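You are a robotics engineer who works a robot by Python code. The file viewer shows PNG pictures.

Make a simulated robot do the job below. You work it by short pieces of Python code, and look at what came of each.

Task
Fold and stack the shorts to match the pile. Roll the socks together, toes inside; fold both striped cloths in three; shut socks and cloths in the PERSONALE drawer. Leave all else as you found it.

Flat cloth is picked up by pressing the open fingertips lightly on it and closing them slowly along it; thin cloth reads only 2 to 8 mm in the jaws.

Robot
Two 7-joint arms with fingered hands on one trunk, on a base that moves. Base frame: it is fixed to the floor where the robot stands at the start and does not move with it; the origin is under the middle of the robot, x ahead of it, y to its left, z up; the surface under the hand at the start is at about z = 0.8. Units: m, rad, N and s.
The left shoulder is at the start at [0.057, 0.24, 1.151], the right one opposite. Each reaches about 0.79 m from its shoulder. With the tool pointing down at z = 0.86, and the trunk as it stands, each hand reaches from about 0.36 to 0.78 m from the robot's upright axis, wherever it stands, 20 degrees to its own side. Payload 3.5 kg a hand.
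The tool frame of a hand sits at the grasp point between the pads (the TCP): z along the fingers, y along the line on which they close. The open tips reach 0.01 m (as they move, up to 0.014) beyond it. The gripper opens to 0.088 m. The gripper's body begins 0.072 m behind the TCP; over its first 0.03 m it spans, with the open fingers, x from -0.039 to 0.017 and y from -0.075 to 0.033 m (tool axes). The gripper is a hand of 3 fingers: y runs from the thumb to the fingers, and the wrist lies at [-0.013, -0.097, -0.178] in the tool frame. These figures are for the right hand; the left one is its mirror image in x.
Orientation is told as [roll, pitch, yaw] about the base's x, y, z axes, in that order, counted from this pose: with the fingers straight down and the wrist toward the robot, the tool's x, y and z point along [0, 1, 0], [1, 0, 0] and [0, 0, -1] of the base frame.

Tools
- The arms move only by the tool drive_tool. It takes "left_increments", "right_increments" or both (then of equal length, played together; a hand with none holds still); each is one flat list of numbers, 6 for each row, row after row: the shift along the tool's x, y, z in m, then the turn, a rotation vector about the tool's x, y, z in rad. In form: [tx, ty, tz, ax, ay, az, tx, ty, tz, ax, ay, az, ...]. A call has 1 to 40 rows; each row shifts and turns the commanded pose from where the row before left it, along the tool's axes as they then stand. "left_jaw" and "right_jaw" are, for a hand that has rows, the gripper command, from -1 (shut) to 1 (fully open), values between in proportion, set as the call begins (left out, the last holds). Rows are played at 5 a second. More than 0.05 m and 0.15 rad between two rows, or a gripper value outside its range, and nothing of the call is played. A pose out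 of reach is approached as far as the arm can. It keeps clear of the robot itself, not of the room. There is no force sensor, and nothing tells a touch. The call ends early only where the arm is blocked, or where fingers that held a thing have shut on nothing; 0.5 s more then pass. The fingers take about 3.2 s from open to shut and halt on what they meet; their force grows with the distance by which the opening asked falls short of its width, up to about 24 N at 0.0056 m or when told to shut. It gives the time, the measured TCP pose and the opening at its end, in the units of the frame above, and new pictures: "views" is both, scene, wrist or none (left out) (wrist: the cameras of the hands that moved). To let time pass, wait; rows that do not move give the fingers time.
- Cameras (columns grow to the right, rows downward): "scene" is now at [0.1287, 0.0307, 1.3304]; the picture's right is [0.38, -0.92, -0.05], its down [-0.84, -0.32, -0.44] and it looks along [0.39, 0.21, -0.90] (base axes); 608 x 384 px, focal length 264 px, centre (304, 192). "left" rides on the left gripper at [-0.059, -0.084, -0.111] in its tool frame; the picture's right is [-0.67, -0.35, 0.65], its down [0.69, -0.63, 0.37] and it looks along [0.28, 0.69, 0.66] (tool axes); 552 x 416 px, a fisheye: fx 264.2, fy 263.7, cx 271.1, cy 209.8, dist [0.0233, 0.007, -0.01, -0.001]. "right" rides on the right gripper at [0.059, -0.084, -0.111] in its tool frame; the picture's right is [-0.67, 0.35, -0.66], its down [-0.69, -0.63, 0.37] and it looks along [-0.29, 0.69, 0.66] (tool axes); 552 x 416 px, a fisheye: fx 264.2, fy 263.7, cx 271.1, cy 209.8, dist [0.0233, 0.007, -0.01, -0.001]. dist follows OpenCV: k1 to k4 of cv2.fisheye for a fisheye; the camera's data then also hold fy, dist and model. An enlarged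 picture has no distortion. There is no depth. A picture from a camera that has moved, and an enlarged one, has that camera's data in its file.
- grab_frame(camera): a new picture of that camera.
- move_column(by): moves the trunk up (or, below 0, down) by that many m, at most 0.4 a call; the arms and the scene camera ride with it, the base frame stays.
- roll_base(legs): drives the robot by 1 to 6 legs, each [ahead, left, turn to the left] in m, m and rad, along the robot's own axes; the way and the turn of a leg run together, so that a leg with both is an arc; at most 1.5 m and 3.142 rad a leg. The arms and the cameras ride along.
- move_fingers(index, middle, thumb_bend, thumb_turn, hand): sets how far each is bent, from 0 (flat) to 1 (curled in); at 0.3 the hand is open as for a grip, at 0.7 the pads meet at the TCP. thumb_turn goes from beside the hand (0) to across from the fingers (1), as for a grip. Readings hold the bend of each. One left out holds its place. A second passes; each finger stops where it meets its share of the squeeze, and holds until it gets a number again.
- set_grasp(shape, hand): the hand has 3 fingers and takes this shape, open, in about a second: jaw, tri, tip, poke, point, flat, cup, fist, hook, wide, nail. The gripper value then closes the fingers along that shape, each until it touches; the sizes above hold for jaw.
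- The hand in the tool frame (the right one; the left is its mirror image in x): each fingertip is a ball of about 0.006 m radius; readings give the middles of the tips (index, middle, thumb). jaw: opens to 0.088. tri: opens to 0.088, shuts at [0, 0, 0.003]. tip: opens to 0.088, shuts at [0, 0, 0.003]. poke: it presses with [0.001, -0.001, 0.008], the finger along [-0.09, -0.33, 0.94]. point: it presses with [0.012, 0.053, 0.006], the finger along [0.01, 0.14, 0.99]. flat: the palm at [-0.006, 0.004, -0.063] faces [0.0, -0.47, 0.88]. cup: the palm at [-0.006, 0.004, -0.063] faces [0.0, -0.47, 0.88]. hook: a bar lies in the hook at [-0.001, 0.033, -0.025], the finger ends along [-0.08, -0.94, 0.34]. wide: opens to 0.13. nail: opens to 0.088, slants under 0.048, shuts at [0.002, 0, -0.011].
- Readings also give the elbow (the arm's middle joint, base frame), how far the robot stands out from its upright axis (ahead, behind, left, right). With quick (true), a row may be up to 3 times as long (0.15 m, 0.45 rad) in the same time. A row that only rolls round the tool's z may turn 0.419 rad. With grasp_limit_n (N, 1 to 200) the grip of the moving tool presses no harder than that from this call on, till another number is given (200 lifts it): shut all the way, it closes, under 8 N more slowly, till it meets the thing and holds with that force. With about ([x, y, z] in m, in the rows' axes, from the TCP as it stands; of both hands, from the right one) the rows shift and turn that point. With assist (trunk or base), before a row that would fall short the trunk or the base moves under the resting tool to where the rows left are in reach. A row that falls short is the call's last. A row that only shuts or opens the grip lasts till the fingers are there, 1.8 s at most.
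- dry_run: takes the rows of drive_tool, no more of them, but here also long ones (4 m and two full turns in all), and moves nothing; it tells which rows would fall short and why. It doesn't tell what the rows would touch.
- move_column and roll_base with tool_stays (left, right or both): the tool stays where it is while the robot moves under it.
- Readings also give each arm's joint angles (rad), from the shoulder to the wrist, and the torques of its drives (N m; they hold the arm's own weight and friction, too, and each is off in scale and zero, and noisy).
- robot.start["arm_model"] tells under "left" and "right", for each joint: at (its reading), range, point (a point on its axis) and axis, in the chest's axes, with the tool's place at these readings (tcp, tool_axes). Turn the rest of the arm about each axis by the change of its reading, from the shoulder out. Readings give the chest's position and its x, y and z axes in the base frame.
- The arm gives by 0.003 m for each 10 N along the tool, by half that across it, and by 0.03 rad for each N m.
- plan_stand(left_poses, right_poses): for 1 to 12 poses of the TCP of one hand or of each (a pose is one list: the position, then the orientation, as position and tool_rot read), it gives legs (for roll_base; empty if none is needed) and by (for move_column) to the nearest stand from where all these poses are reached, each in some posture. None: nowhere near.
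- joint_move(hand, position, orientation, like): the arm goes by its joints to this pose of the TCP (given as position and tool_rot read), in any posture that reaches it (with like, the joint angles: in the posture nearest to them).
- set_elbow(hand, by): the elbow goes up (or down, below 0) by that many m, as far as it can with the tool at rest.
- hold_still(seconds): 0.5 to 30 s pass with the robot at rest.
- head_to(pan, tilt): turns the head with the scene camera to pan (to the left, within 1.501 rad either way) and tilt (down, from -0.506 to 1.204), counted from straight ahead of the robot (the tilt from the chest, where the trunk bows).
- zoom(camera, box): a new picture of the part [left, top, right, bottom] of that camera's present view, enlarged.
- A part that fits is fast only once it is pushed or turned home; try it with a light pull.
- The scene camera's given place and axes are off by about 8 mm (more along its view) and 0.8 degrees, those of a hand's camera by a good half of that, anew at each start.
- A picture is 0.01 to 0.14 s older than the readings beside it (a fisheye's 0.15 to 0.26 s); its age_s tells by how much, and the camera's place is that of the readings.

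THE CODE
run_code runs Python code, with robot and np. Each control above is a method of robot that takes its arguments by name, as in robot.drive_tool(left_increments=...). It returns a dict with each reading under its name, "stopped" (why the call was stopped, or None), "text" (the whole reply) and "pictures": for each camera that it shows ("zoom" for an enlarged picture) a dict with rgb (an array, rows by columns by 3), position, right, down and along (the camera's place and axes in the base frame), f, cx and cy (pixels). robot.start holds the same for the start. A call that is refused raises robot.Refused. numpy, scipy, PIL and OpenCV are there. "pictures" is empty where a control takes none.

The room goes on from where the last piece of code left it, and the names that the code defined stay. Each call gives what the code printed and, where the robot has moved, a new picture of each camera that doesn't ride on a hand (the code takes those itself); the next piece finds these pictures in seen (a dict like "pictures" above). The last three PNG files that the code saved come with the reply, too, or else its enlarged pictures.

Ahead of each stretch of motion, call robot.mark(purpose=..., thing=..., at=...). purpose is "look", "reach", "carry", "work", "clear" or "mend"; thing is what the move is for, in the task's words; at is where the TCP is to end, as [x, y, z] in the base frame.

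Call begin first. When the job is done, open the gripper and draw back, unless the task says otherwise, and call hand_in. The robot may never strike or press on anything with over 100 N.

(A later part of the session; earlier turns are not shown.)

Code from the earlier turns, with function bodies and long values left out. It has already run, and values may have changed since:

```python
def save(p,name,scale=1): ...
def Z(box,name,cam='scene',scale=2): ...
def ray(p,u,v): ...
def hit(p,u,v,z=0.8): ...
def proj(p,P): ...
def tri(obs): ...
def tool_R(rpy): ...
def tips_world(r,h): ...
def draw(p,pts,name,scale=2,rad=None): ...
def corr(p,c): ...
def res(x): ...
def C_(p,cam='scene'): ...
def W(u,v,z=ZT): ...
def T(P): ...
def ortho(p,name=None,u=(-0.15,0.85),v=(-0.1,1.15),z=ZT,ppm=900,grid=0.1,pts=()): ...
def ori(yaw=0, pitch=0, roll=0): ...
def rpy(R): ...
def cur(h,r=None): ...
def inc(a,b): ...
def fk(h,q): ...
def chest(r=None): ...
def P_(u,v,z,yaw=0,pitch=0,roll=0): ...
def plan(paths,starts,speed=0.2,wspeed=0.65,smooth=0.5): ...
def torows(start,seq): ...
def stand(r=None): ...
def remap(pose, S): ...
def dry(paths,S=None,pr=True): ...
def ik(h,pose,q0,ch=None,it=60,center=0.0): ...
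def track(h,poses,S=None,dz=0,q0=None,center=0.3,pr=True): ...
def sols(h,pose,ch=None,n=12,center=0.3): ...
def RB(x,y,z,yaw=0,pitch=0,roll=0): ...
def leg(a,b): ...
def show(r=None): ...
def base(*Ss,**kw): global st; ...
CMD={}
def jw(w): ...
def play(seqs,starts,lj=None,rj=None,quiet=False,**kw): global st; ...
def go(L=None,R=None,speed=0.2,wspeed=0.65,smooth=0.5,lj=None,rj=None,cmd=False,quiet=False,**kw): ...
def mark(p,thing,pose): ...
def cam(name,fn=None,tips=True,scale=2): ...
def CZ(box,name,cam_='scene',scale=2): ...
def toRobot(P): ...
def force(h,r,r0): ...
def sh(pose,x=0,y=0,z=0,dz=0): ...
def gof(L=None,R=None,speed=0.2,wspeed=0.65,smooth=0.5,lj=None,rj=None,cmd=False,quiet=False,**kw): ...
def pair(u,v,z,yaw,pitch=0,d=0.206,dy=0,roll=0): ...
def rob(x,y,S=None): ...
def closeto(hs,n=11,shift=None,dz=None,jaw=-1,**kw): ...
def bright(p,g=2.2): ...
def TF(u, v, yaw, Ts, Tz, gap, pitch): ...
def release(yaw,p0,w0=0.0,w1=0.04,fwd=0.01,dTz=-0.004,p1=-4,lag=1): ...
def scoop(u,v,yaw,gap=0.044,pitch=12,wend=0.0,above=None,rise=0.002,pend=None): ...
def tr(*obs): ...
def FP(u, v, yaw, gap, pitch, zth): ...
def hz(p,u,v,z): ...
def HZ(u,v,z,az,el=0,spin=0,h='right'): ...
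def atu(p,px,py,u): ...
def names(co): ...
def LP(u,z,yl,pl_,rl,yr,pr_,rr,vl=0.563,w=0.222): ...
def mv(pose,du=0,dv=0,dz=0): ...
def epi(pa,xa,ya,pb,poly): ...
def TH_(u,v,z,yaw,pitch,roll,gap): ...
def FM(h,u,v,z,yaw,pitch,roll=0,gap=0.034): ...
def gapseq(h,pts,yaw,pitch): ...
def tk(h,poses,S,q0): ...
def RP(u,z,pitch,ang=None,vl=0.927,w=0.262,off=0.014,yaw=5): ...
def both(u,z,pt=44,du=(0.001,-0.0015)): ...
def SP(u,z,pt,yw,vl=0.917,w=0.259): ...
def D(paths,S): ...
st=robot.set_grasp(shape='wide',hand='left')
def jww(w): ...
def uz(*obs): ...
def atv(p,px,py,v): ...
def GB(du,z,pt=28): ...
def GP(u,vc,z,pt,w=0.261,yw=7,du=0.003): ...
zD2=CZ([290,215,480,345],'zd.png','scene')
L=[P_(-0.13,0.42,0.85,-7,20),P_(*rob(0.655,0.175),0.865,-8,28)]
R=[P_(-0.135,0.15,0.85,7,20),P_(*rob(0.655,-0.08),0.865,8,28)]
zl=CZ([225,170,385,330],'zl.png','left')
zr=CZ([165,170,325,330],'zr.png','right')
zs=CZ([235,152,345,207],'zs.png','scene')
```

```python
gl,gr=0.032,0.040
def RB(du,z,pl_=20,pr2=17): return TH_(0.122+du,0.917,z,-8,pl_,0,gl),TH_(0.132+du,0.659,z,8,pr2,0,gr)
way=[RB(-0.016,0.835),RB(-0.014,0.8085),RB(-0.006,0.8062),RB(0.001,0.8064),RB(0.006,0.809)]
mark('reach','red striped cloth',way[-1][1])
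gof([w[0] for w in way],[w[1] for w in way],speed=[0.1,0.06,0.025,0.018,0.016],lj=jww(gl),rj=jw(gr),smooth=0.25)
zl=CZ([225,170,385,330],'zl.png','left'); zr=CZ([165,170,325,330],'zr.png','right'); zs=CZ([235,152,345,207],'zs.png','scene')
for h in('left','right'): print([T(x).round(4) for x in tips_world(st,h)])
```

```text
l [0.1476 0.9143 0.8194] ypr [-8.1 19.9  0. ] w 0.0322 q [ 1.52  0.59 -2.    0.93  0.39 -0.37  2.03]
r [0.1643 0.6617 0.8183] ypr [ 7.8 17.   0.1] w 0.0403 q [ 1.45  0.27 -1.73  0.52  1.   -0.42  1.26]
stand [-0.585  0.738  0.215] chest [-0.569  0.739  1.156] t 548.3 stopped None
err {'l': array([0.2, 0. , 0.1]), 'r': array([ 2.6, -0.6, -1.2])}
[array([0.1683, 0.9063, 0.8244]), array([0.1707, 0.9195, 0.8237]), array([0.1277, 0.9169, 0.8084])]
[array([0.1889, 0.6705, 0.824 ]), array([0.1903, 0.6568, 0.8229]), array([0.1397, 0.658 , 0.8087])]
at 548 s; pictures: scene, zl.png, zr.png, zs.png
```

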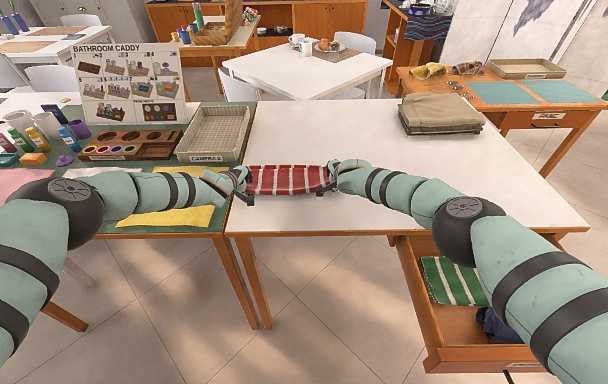

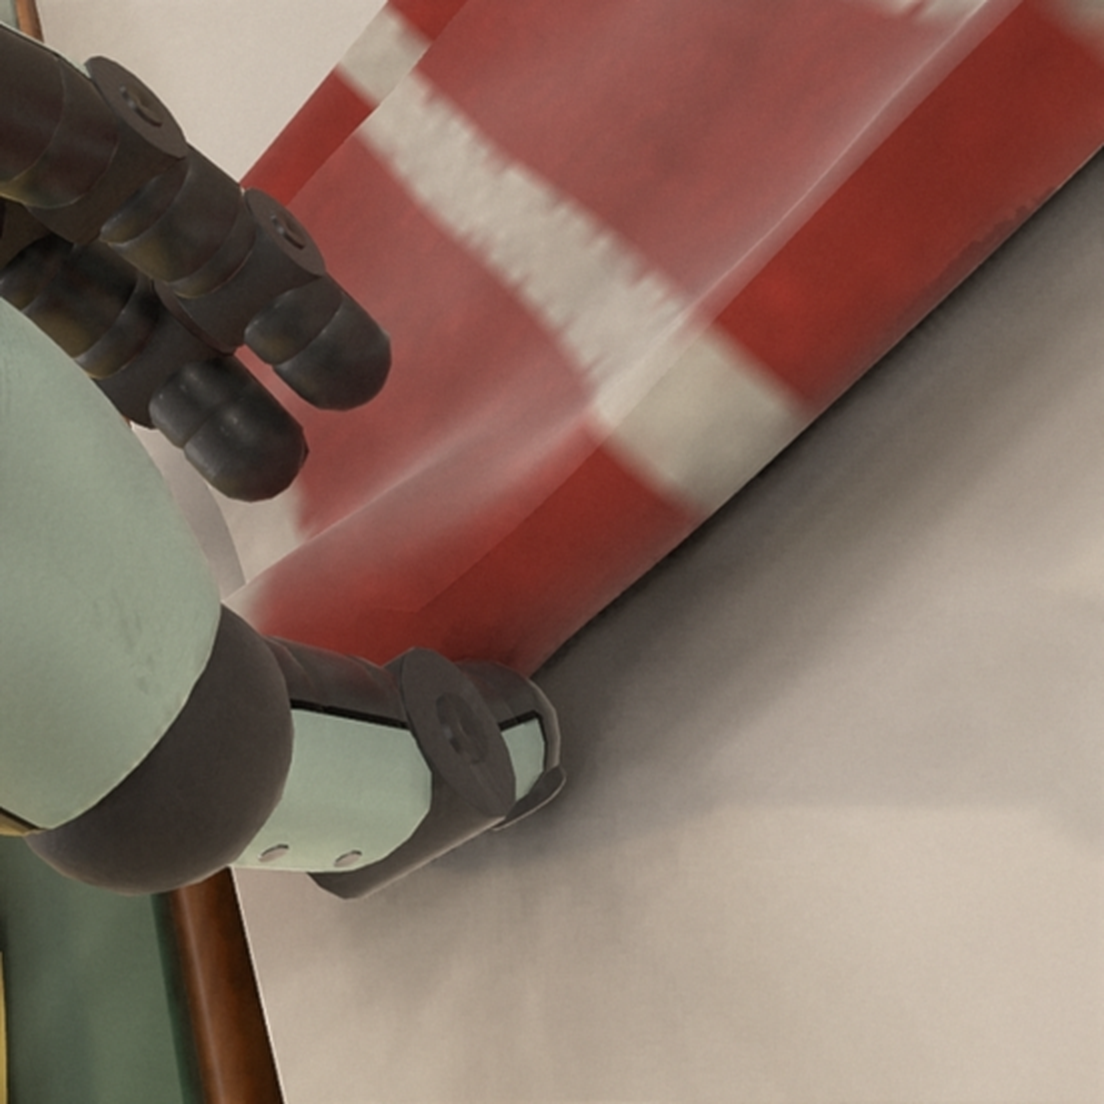

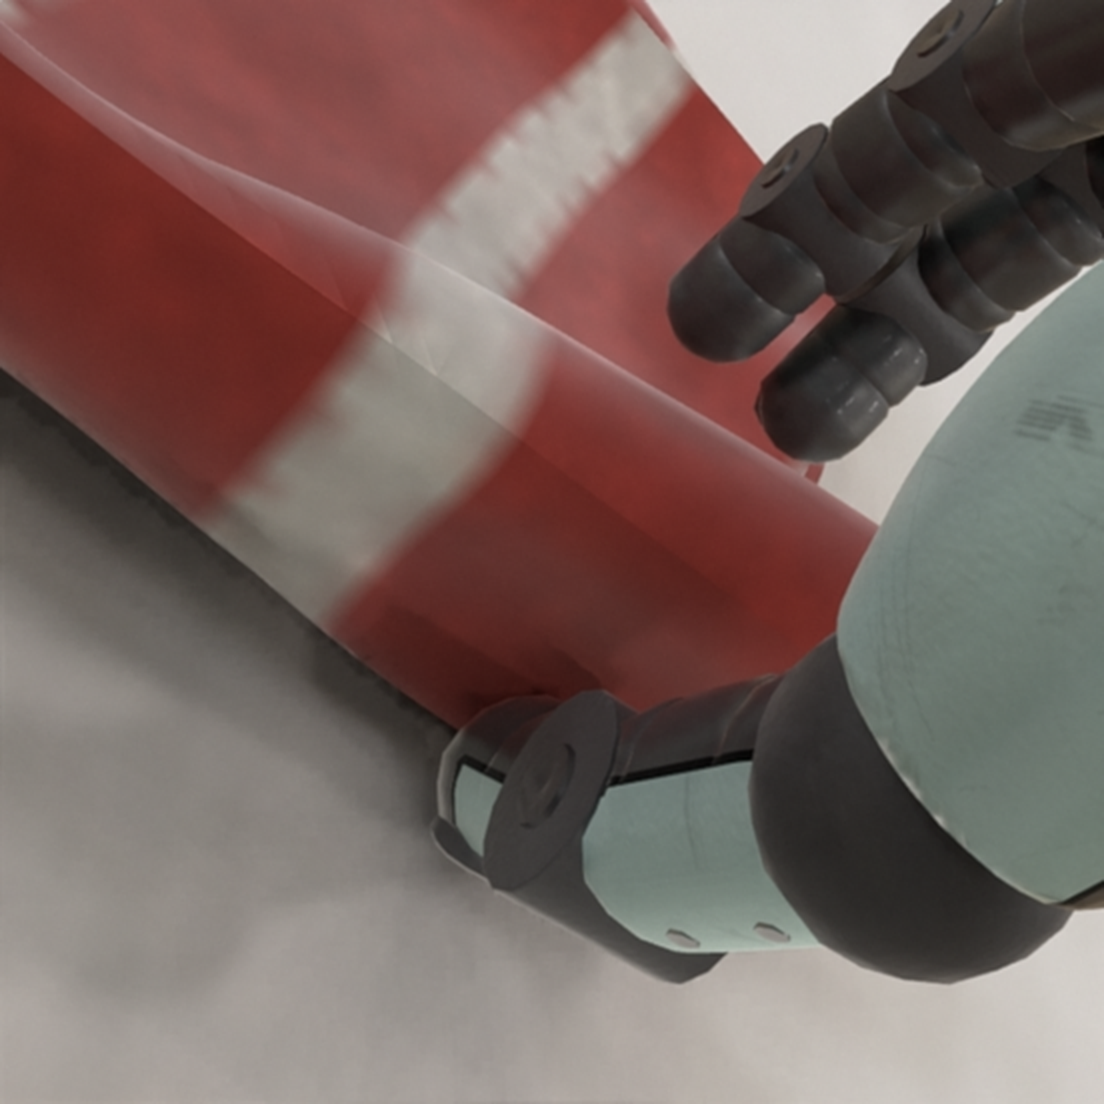

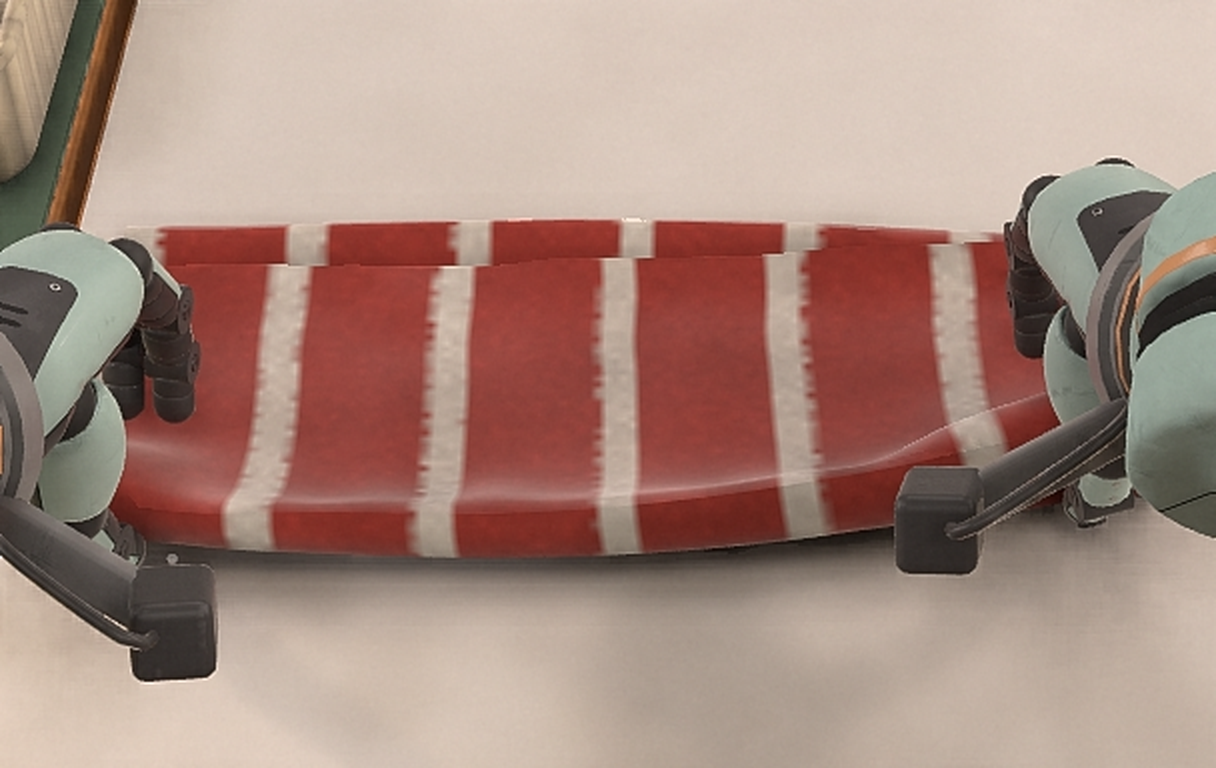

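```python
seqs={'left':[sh(CMD['left'],y=-min(0.013,0.0024*i),dz=min(0.0005,0.0001*i)) for i in range(1,10)],
      'right':[sh(CMD['right'],y=-min(0.018,0.0026*i),dz=min(0.0015,0.0003*i)) for i in range(1,10)]}
play(seqs,dict(CMD),lj=-1,rj=-1,grasp_limit_n=10)
zl=CZ([225,170,385,330],'zl.png','left'); zr=CZ([165,170,325,330],'zr.png','right'); zs=CZ([235,152,345,207],'zs.png','scene')
for h in('left','right'): print([T(x).round(4) for x in tips_world(st,h)])
```

```text
l [0.1351 0.916  0.8164] ypr [-8.1 19.9  0.1] w 0.0 q [ 1.52  0.63 -1.99  1.02  0.34 -0.42  2.09]
r [0.1454 0.659  0.8162] ypr [ 7.8 17.1  0. ] w 0.0 q [ 1.44  0.39 -1.7   0.77  0.76 -0.54  1.53]
stand [-0.585  0.738  0.215] chest [-0.57   0.739  1.156] t 550.7 stopped None
err {'l': array([-0.2,  0.1,  1. ]), 'r': array([ 0.7, -1. ,  0.5])}
[array([0.1385, 0.9096, 0.813 ]), array([0.1411, 0.923 , 0.8125]), array([0.1268, 0.9167, 0.8092])]
[array([0.1491, 0.6652, 0.8127]), array([0.1489, 0.6504, 0.8127]), array([0.1359, 0.6582, 0.8093])]
at 551 s; pictures: scene, zl.png, zr.png, zs.png
```

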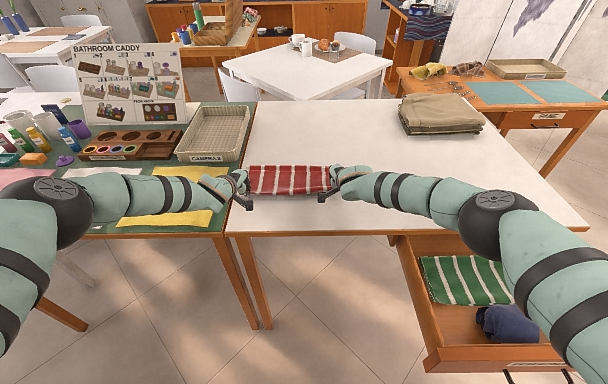

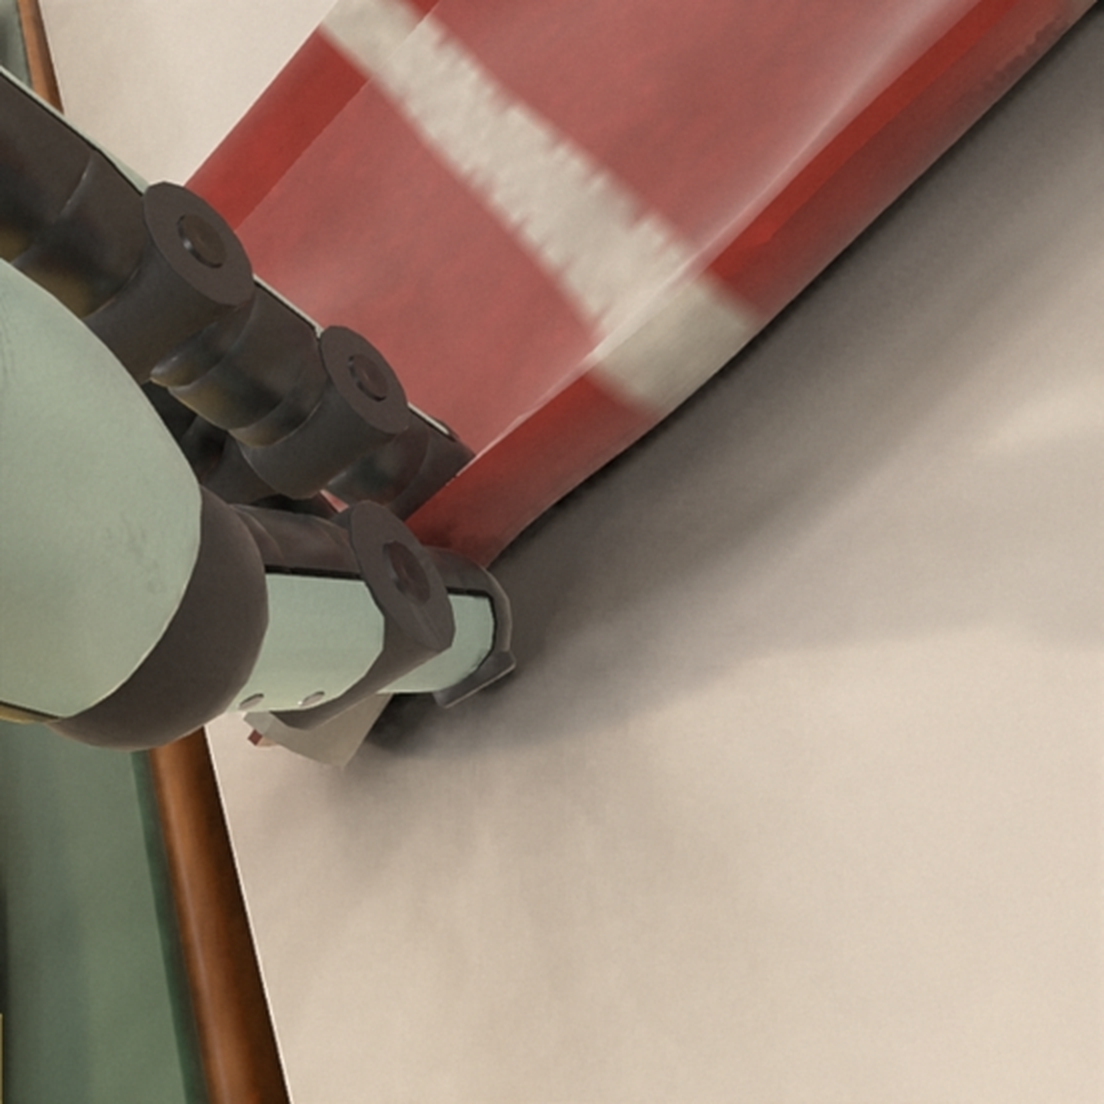

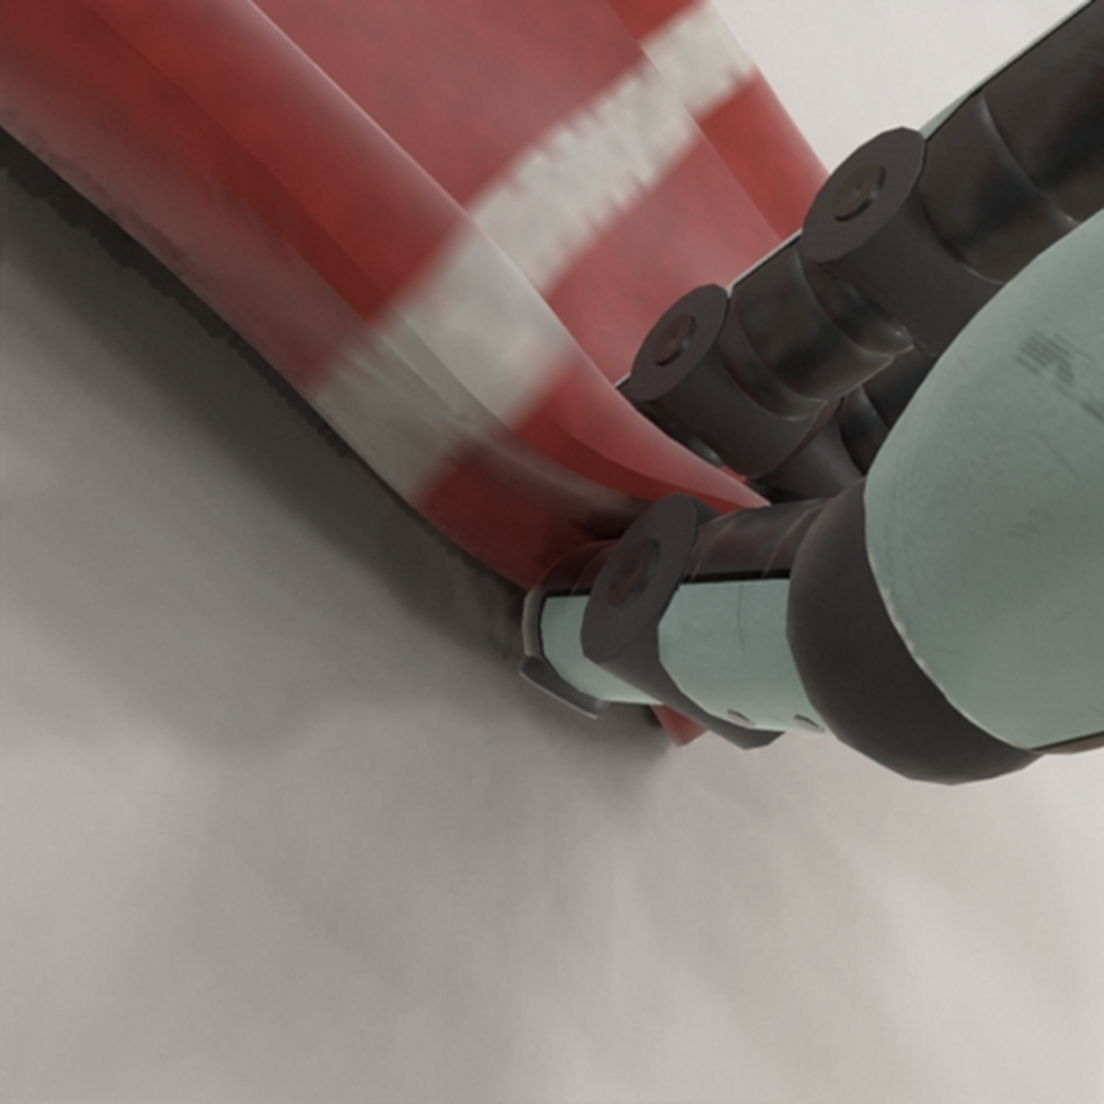

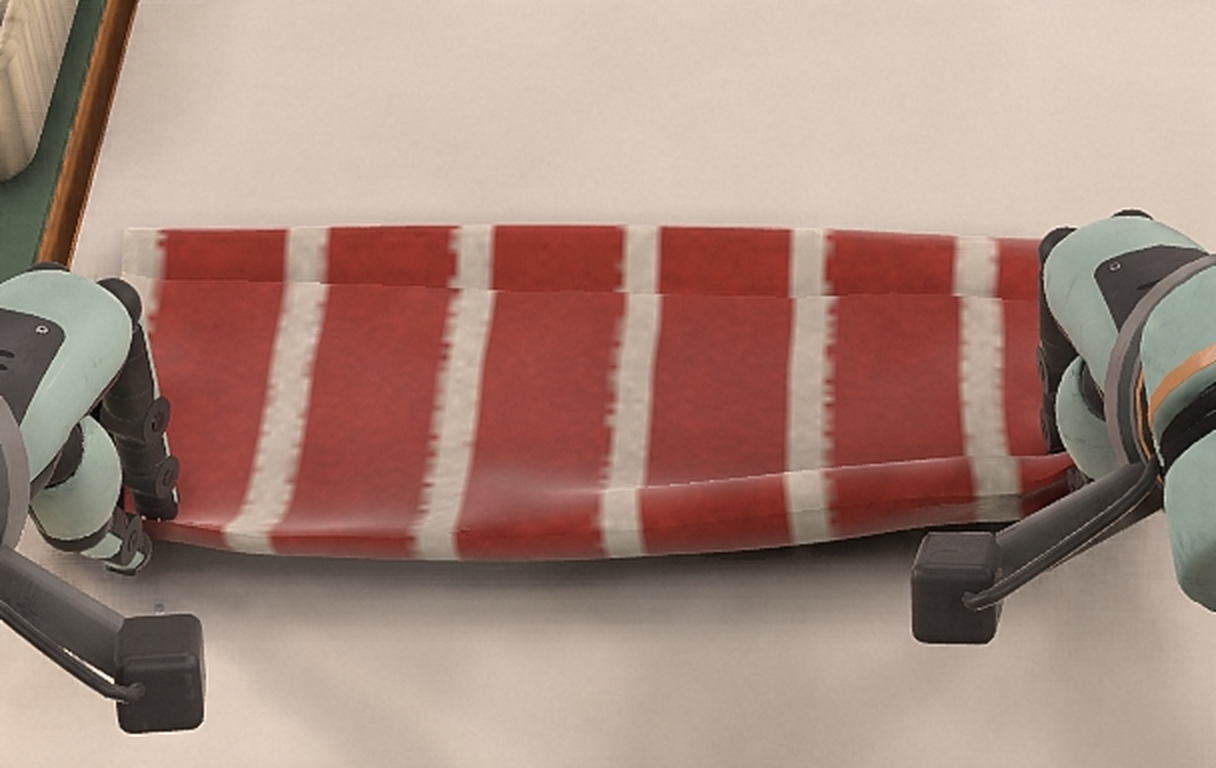

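```python
import inspect
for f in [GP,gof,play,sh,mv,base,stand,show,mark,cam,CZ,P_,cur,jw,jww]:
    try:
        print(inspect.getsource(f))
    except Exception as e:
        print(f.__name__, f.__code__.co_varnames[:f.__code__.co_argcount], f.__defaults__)
show()
print(stand())
cam('scene','a.png')
```

```text
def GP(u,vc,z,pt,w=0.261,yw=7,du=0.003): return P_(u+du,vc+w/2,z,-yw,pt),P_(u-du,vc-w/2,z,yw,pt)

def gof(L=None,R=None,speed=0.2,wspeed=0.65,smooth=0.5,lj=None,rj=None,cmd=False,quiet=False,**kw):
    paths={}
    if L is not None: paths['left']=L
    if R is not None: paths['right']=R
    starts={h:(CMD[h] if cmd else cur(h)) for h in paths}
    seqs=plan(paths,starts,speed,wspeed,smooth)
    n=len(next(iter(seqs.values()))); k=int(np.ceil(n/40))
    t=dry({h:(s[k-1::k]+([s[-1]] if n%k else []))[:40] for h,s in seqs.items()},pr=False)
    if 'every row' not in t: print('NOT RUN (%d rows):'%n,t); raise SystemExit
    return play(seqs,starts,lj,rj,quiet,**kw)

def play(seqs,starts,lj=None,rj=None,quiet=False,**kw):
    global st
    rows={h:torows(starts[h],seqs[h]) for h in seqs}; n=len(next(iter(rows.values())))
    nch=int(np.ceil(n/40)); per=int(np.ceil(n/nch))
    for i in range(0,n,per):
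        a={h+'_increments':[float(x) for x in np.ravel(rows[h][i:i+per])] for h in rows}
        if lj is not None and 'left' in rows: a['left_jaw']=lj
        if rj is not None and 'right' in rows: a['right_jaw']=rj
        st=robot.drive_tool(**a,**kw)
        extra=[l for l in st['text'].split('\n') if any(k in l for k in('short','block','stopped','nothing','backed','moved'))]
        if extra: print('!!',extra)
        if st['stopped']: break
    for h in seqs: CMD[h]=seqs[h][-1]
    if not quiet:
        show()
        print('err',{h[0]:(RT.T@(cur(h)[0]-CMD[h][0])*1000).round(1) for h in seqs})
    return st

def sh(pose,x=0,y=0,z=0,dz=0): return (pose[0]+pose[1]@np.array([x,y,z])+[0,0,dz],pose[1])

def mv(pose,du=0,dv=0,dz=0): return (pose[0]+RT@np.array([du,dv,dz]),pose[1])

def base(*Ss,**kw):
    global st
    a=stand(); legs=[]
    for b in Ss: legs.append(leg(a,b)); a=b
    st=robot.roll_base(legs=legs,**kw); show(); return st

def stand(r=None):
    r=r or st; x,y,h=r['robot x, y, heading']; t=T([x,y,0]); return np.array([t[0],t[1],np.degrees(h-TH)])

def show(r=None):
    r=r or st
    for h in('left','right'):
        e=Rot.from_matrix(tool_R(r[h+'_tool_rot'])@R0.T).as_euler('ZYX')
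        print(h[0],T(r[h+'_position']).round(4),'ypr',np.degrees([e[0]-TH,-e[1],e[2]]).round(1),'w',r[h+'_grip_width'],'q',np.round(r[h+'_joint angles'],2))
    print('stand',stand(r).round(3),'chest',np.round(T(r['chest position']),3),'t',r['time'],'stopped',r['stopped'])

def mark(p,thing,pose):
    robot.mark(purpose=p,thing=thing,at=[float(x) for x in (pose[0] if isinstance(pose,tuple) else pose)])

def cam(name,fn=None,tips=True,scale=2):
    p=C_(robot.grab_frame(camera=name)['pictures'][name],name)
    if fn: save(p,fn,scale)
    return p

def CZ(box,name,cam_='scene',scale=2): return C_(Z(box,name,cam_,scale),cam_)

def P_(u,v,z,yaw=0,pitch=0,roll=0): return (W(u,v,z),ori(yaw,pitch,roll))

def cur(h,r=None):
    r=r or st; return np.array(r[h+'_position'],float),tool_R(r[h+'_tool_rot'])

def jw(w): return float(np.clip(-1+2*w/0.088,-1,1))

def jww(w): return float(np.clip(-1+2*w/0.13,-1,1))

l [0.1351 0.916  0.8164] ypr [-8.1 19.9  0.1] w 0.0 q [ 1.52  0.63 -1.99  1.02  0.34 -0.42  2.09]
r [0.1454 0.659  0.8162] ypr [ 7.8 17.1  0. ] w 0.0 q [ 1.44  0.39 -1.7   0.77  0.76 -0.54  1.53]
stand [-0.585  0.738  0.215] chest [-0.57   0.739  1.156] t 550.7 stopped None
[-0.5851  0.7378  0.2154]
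at 551 s; pictures: a.png
```

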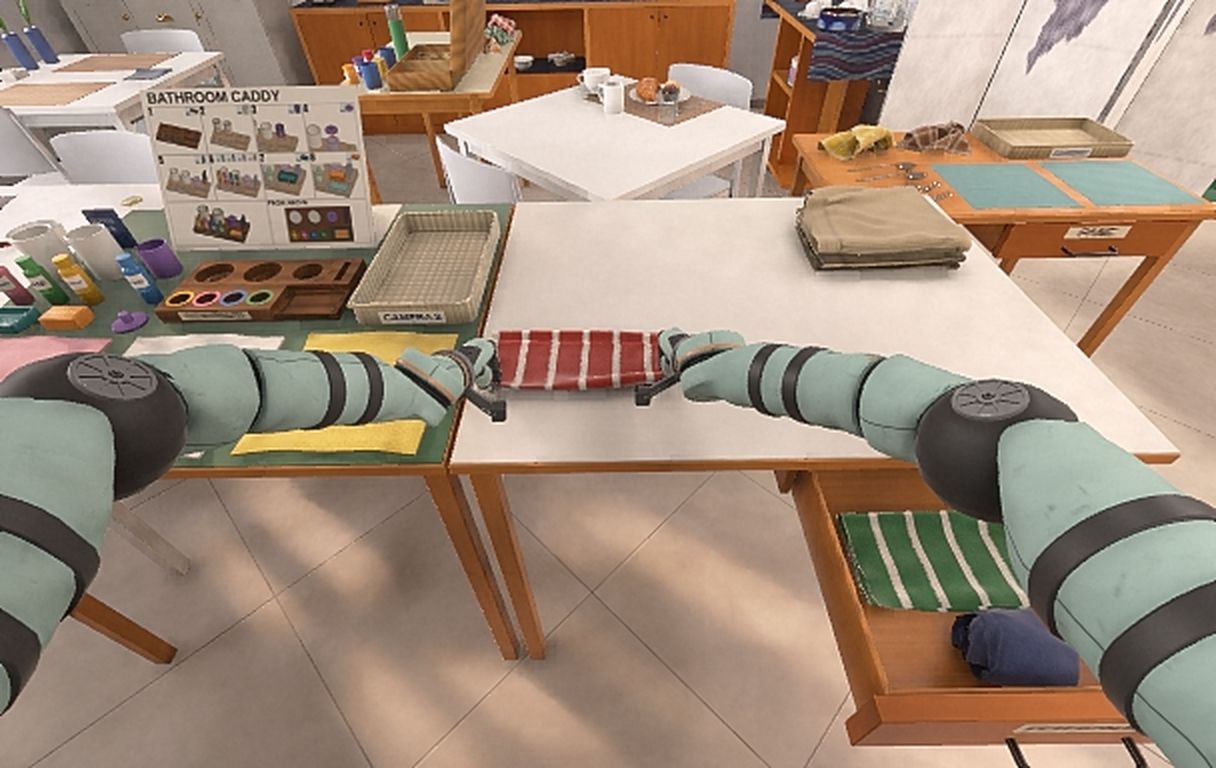

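```python
L0,R0_=CMD['left'],CMD['right']
print(T(L0[0]),T(R0_[0]))
vc=(T(L0[0])[1]+T(R0_[0])[1])/2
a=GP(0.145,vc,0.885,18,w=0.258,du=-0.005)
mark('carry','red striped cloth',GP(-0.136,0.271,0.717,18,w=0.258,du=-0.005)[1])
gof([mv(L0,0,0,0.02),a[0]],[mv(R0_,0,0,0.02),a[1]],speed=0.09,cmd=True)
p=CZ([205,135,385,235],'a.png')
cam('left','b.png');cam('right','c.png')
```

```text
[0.1354 0.916  0.8154] [0.1447 0.6599 0.8157]
l [0.1398 0.9166 0.8854] ypr [-7.3 17.9  0.1] w 0.0 q [ 1.74  0.69 -2.15  1.15  0.65 -0.4   1.97]
r [0.1495 0.6581 0.885 ] ypr [ 7.3 18.1 -0.1] w 0.0 q [ 1.57  0.52 -1.69  0.98  0.87 -0.67  1.55]
stand [-0.585  0.738  0.215] chest [-0.569  0.739  1.156] t 553.8 stopped None
err {'l': array([-0.2, -0.3,  0.4]), 'r': array([-0.5, -0.8,  0. ])}
at 555 s; pictures: scene, a.png, b.png, c.png
```

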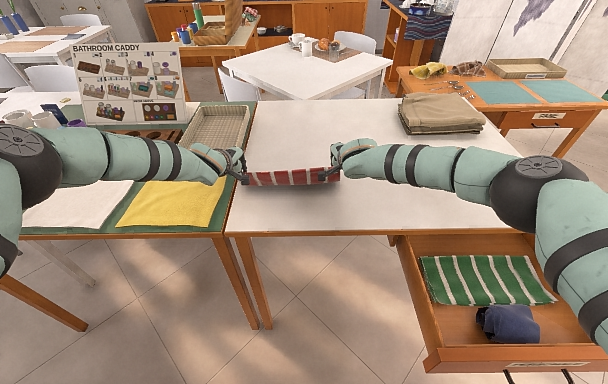

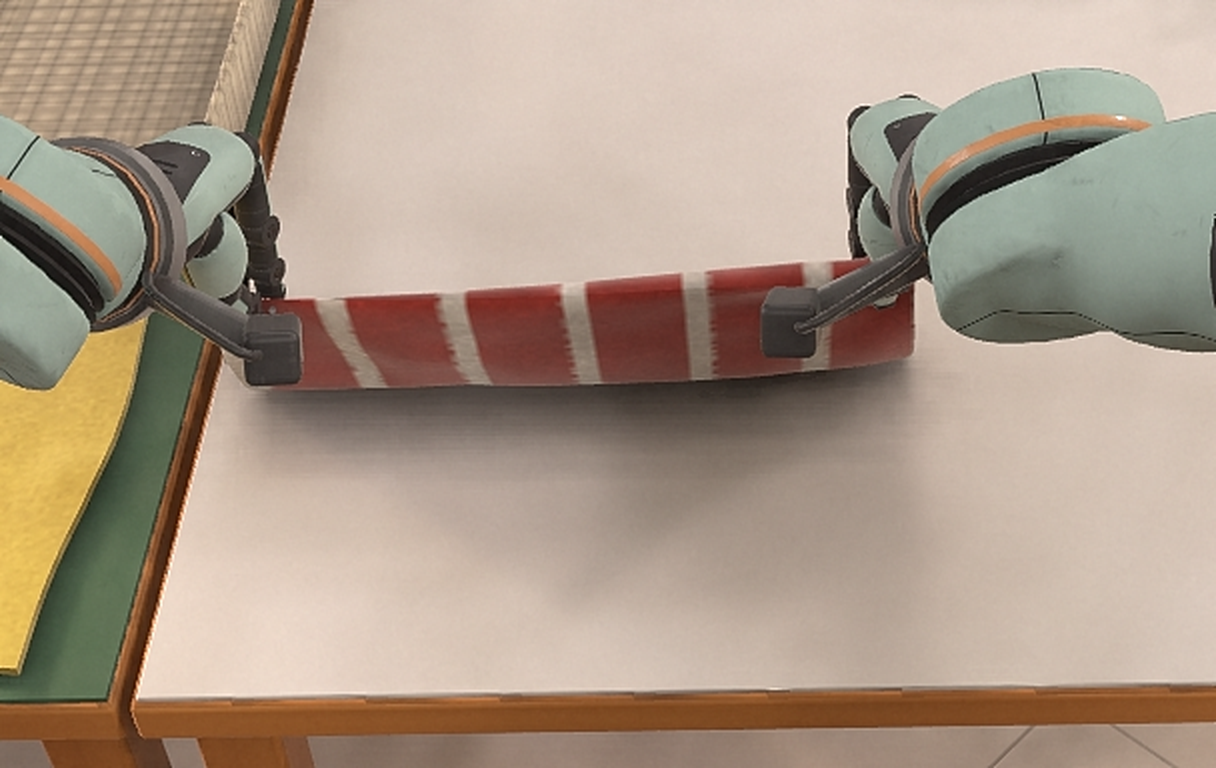

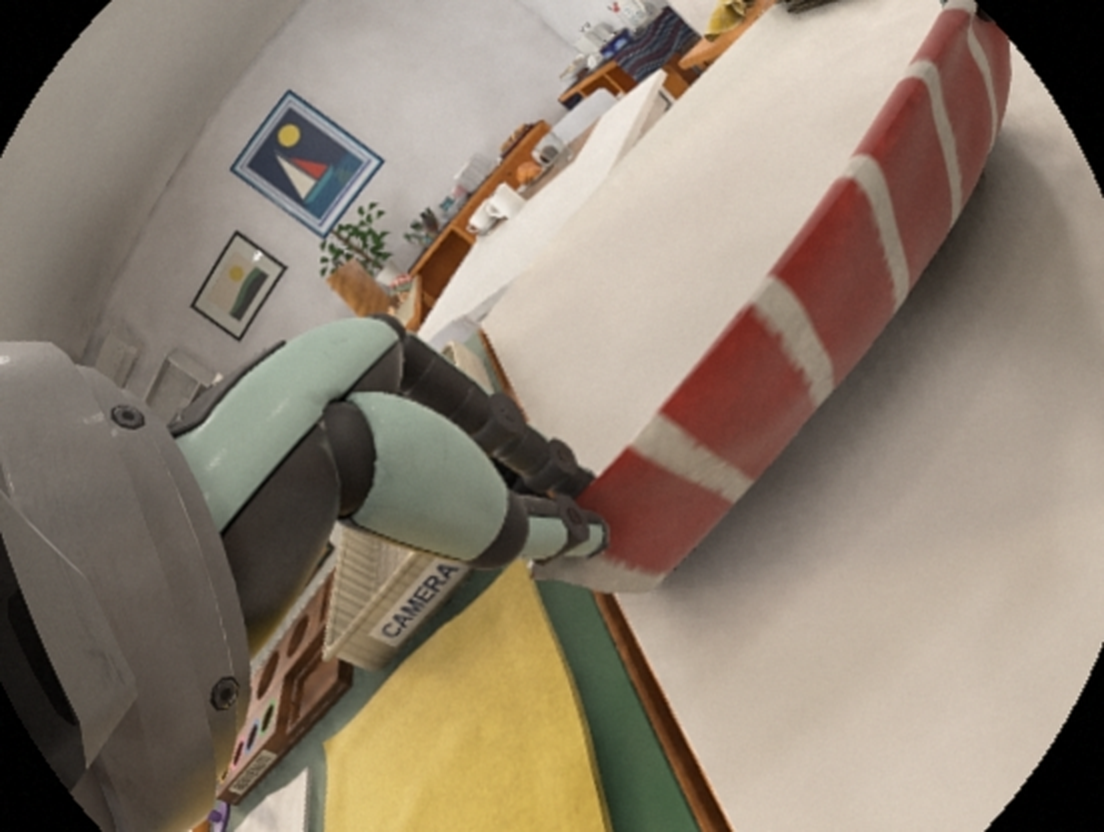

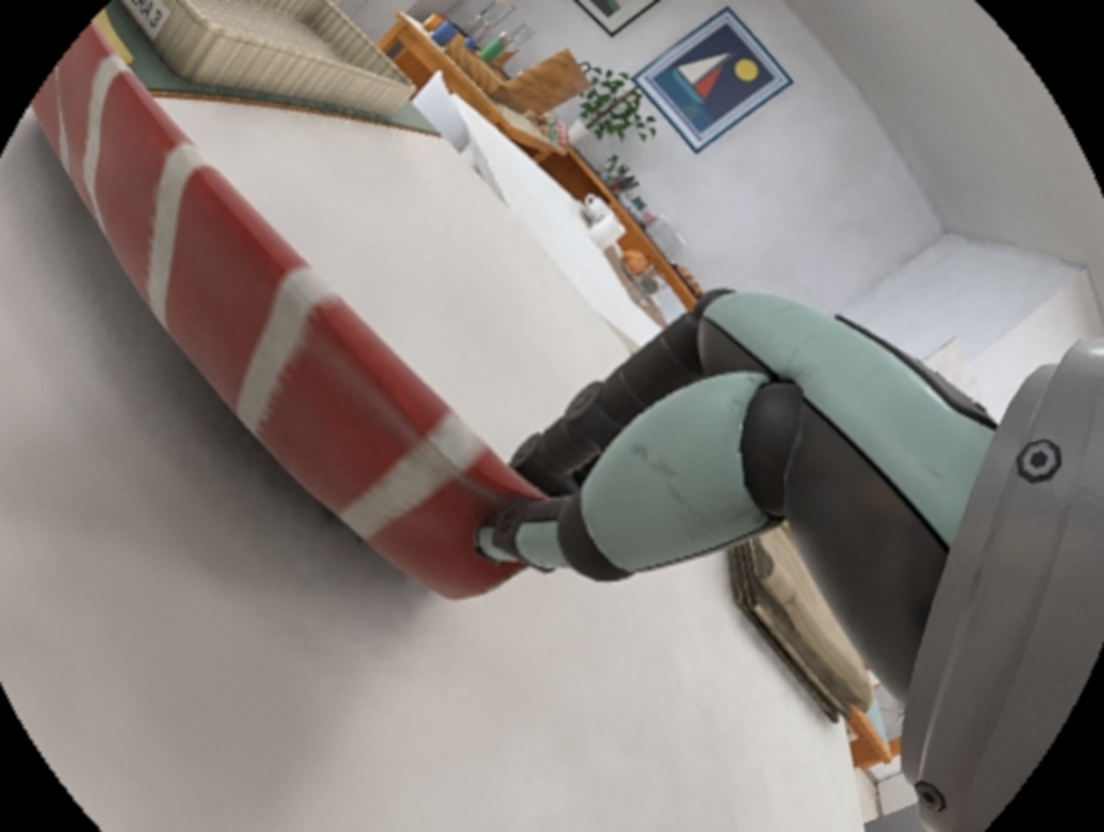

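```python
a=GP(0.14,vc,0.945,18,w=0.258,du=-0.005)
gof([a[0]],[a[1]],speed=0.1,cmd=True)
p=CZ([205,125,385,235],'a.png')
cam('left','b.png');cam('right','c.png')
```

```text
l [0.1348 0.9168 0.9456] ypr [-7.3 17.9  0.2] w 0.0 q [ 1.88  0.77 -2.18  1.27  0.84 -0.43  1.82]
r [0.1449 0.6584 0.945 ] ypr [ 7.3 18.1 -0.1] w 0.0 q [ 1.67  0.61 -1.68  1.12  1.   -0.76  1.52]
stand [-0.585  0.738  0.215] chest [-0.569  0.739  1.157] t 557.6 stopped None
err {'l': array([-0.2, -0.1,  0.6]), 'r': array([-0.1, -0.5,  0. ])}
at 559 s; pictures: scene, a.png, b.png, c.png
```

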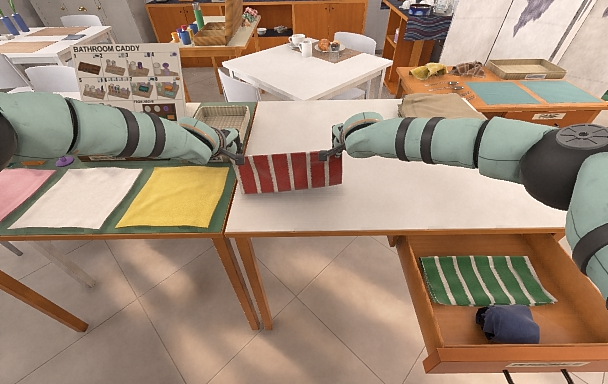

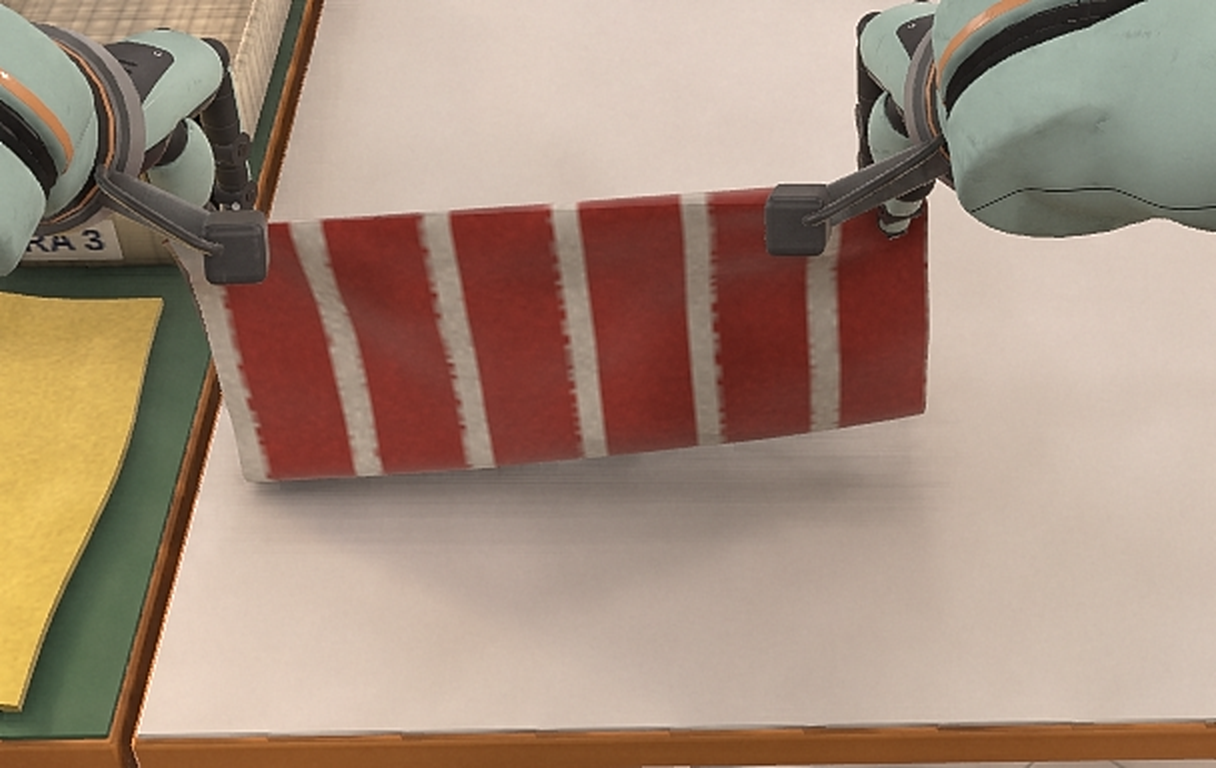

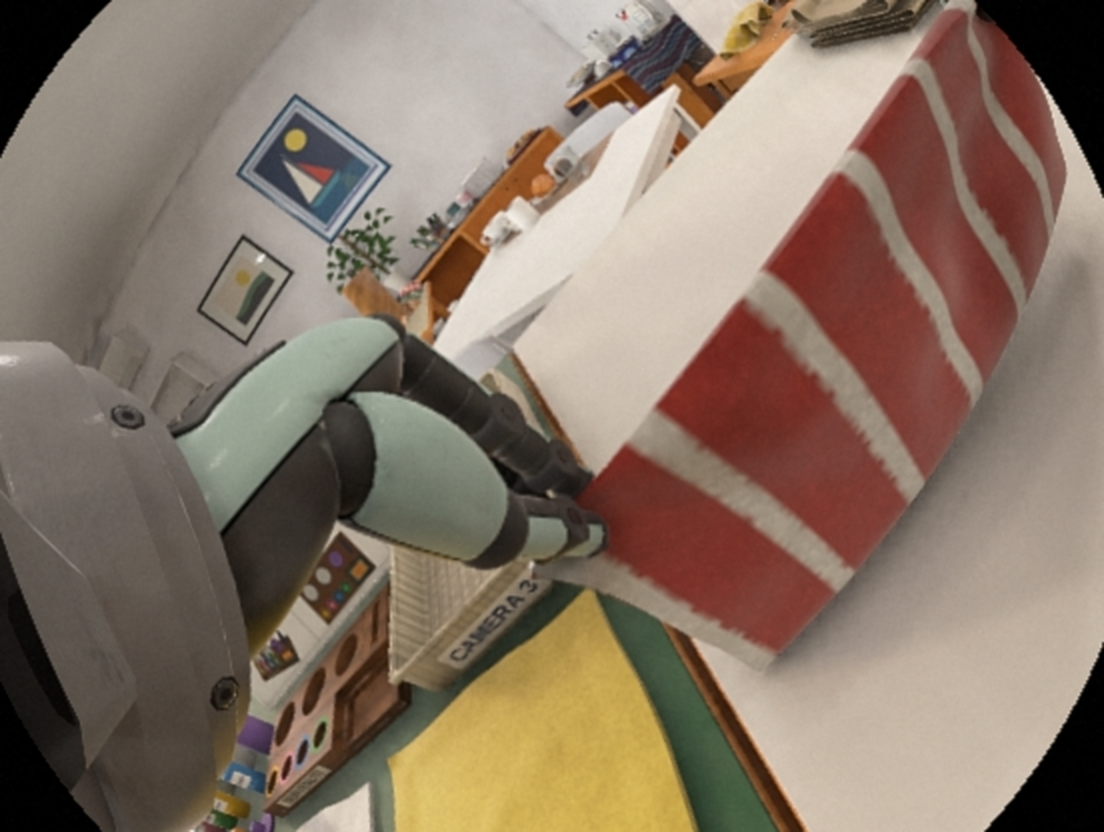

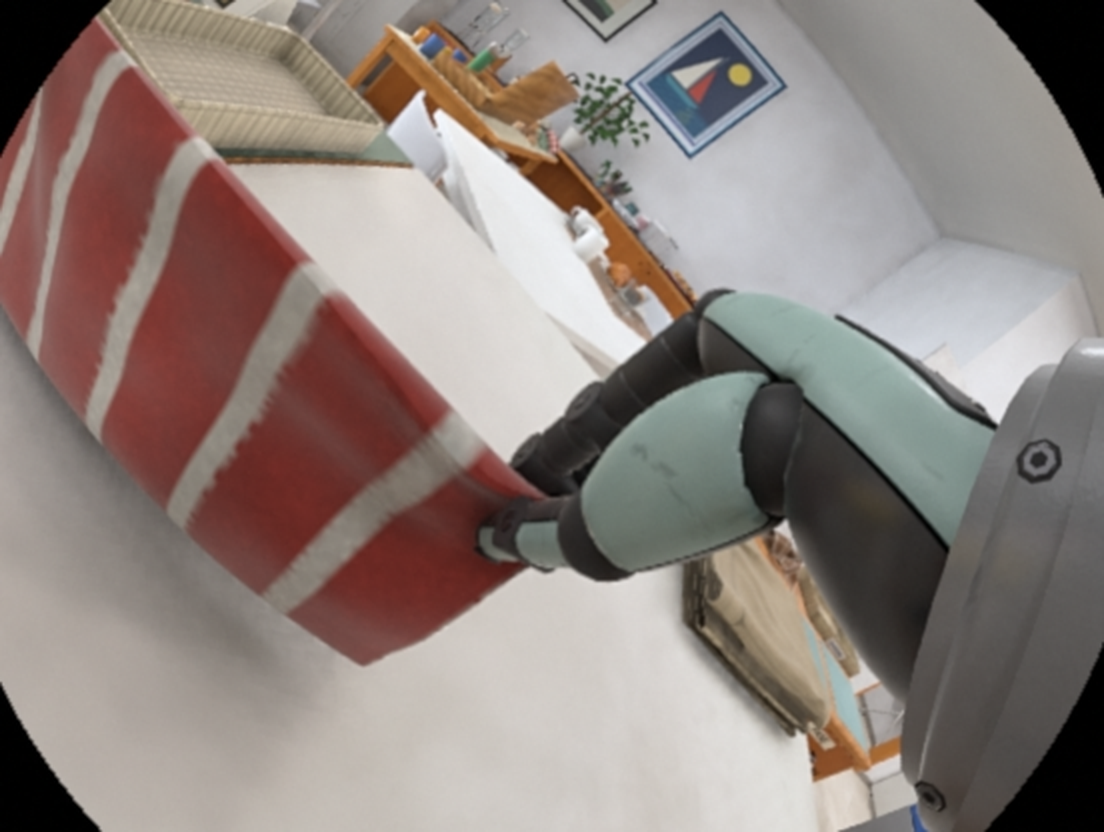

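```python
pz=p
pl=cam('left');pr_=cam('right')
```

```text
at 559 s; pictures: none, as the robot has not moved
```

```python
print('BL',tr((pz,250,481),(pl,765,670)))
print('BR',tr((pz,924,412),(pr_,365,664)))
print('B2',tr((pz,370,473),(pl,843,580),(pr_,34,352)))
print('B5',tr((pz,824,429),(pr_,277,604)))
print('T2',tr((pz,435,213),(pl,760,285),(pr_,115,62)))
print('T4',tr((pz,695,194),(pl,917,66),(pr_,318,278)))
```

```text
BL (array([0.128, 0.929, 0.809]), array([0.0002, 0.0002]))
BR (array([0.155, 0.631, 0.821]), array([0.0011, 0.0011]))
B2 (array([0.168, 0.878, 0.758]), array([0.0147, 0.0046, 0.0114]))
B5 (array([0.151, 0.676, 0.814]), array([0.0004, 0.0004]))
T2 (array([0.129, 0.833, 0.95 ]), array([0.0018, 0.0003, 0.002 ]))
T4 (array([0.132, 0.733, 0.954]), array([0.0018, 0.0013, 0.0006]))
at 559 s; pictures: none, as the robot has not moved
```

```python
mark('carry','red striped cloth',GP(-0.136,0.271,0.717,18,w=0.258,du=-0.005)[1])
base((-0.609,0.43,0))
cam('scene','a.png')
```

```text
l [0.1104 0.6063 0.9461] ypr [-7.7 17.9  0.2] w 0.0 q [ 1.88  0.77 -2.18  1.27  0.84 -0.43  1.82]
r [0.1185 0.3477 0.9452] ypr [ 6.9 18.1 -0.1] w 0.0 q [ 1.67  0.61 -1.68  1.12  1.   -0.76  1.52]
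stand [-0.607  0.432 -0.186] chest [-0.595  0.433  1.157] t 561.0 stopped None
at 561 s; pictures: scene, a.png
```

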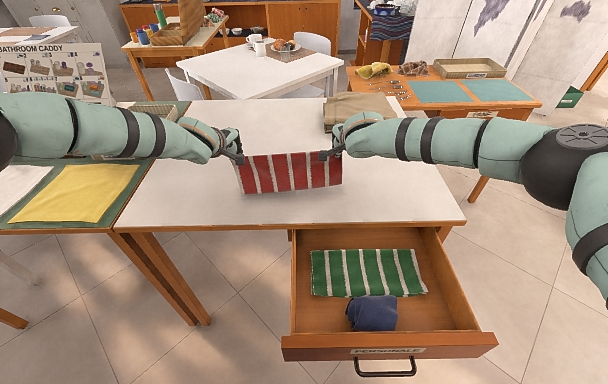

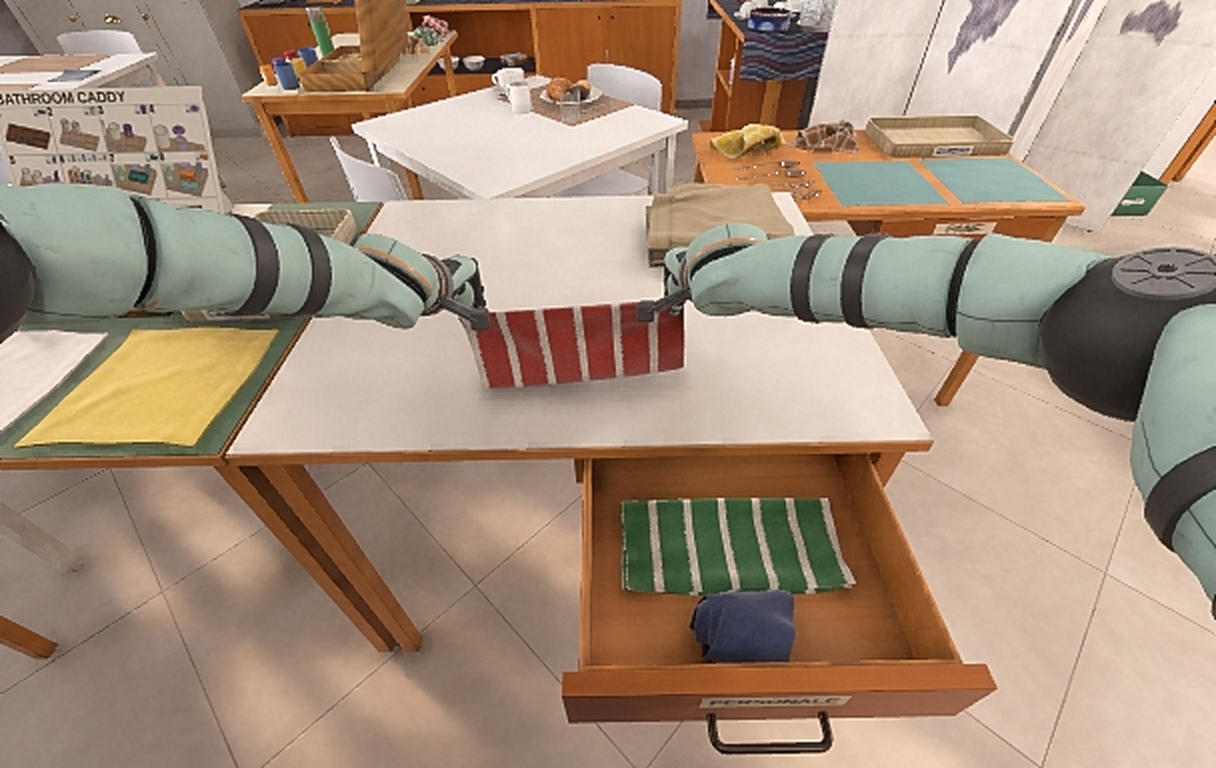

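```python
def RP(u,z,pt=18,dzl=0.0):
    l,r=GP(u,0.271,z,pt,w=0.258,du=-0.003)
    return mv(l,0,0,dzl),r
pts=[RP(0.04,0.958),RP(-0.03,0.955),RP(-0.044,0.91,dzl=0.004),RP(-0.038,0.85,dzl=0.008)]
# first point: halfway sideways
pts[0]=tuple(mv(q,0,0.09,0) for q in pts[0])
gof([q[0] for q in pts],[q[1] for q in pts],speed=0.14)
p=CZ([290,195,480,345],'a.png')
cam('left','b.png');cam('right','c.png')
```

```text
l [-0.0416  0.3995  0.8577] ypr [-7.1 17.9  0.2] w 0.0 q [ 1.83  0.35 -2.05  1.58  0.86 -1.2   2.5 ]
r [-0.0344  0.143   0.8503] ypr [ 7. 18. -0.] w 0.0 q [ 1.23  1.28 -1.59  1.82  0.3  -0.7   1.88]
stand [-0.607  0.432 -0.128] chest [-0.596  0.433  1.158] t 565.5 stopped None
err {'l': array([-0.6, -0.5, -0.3]), 'r': array([0.6, 1. , 0.3])}
at 566 s; pictures: scene, a.png, b.png, c.png
```

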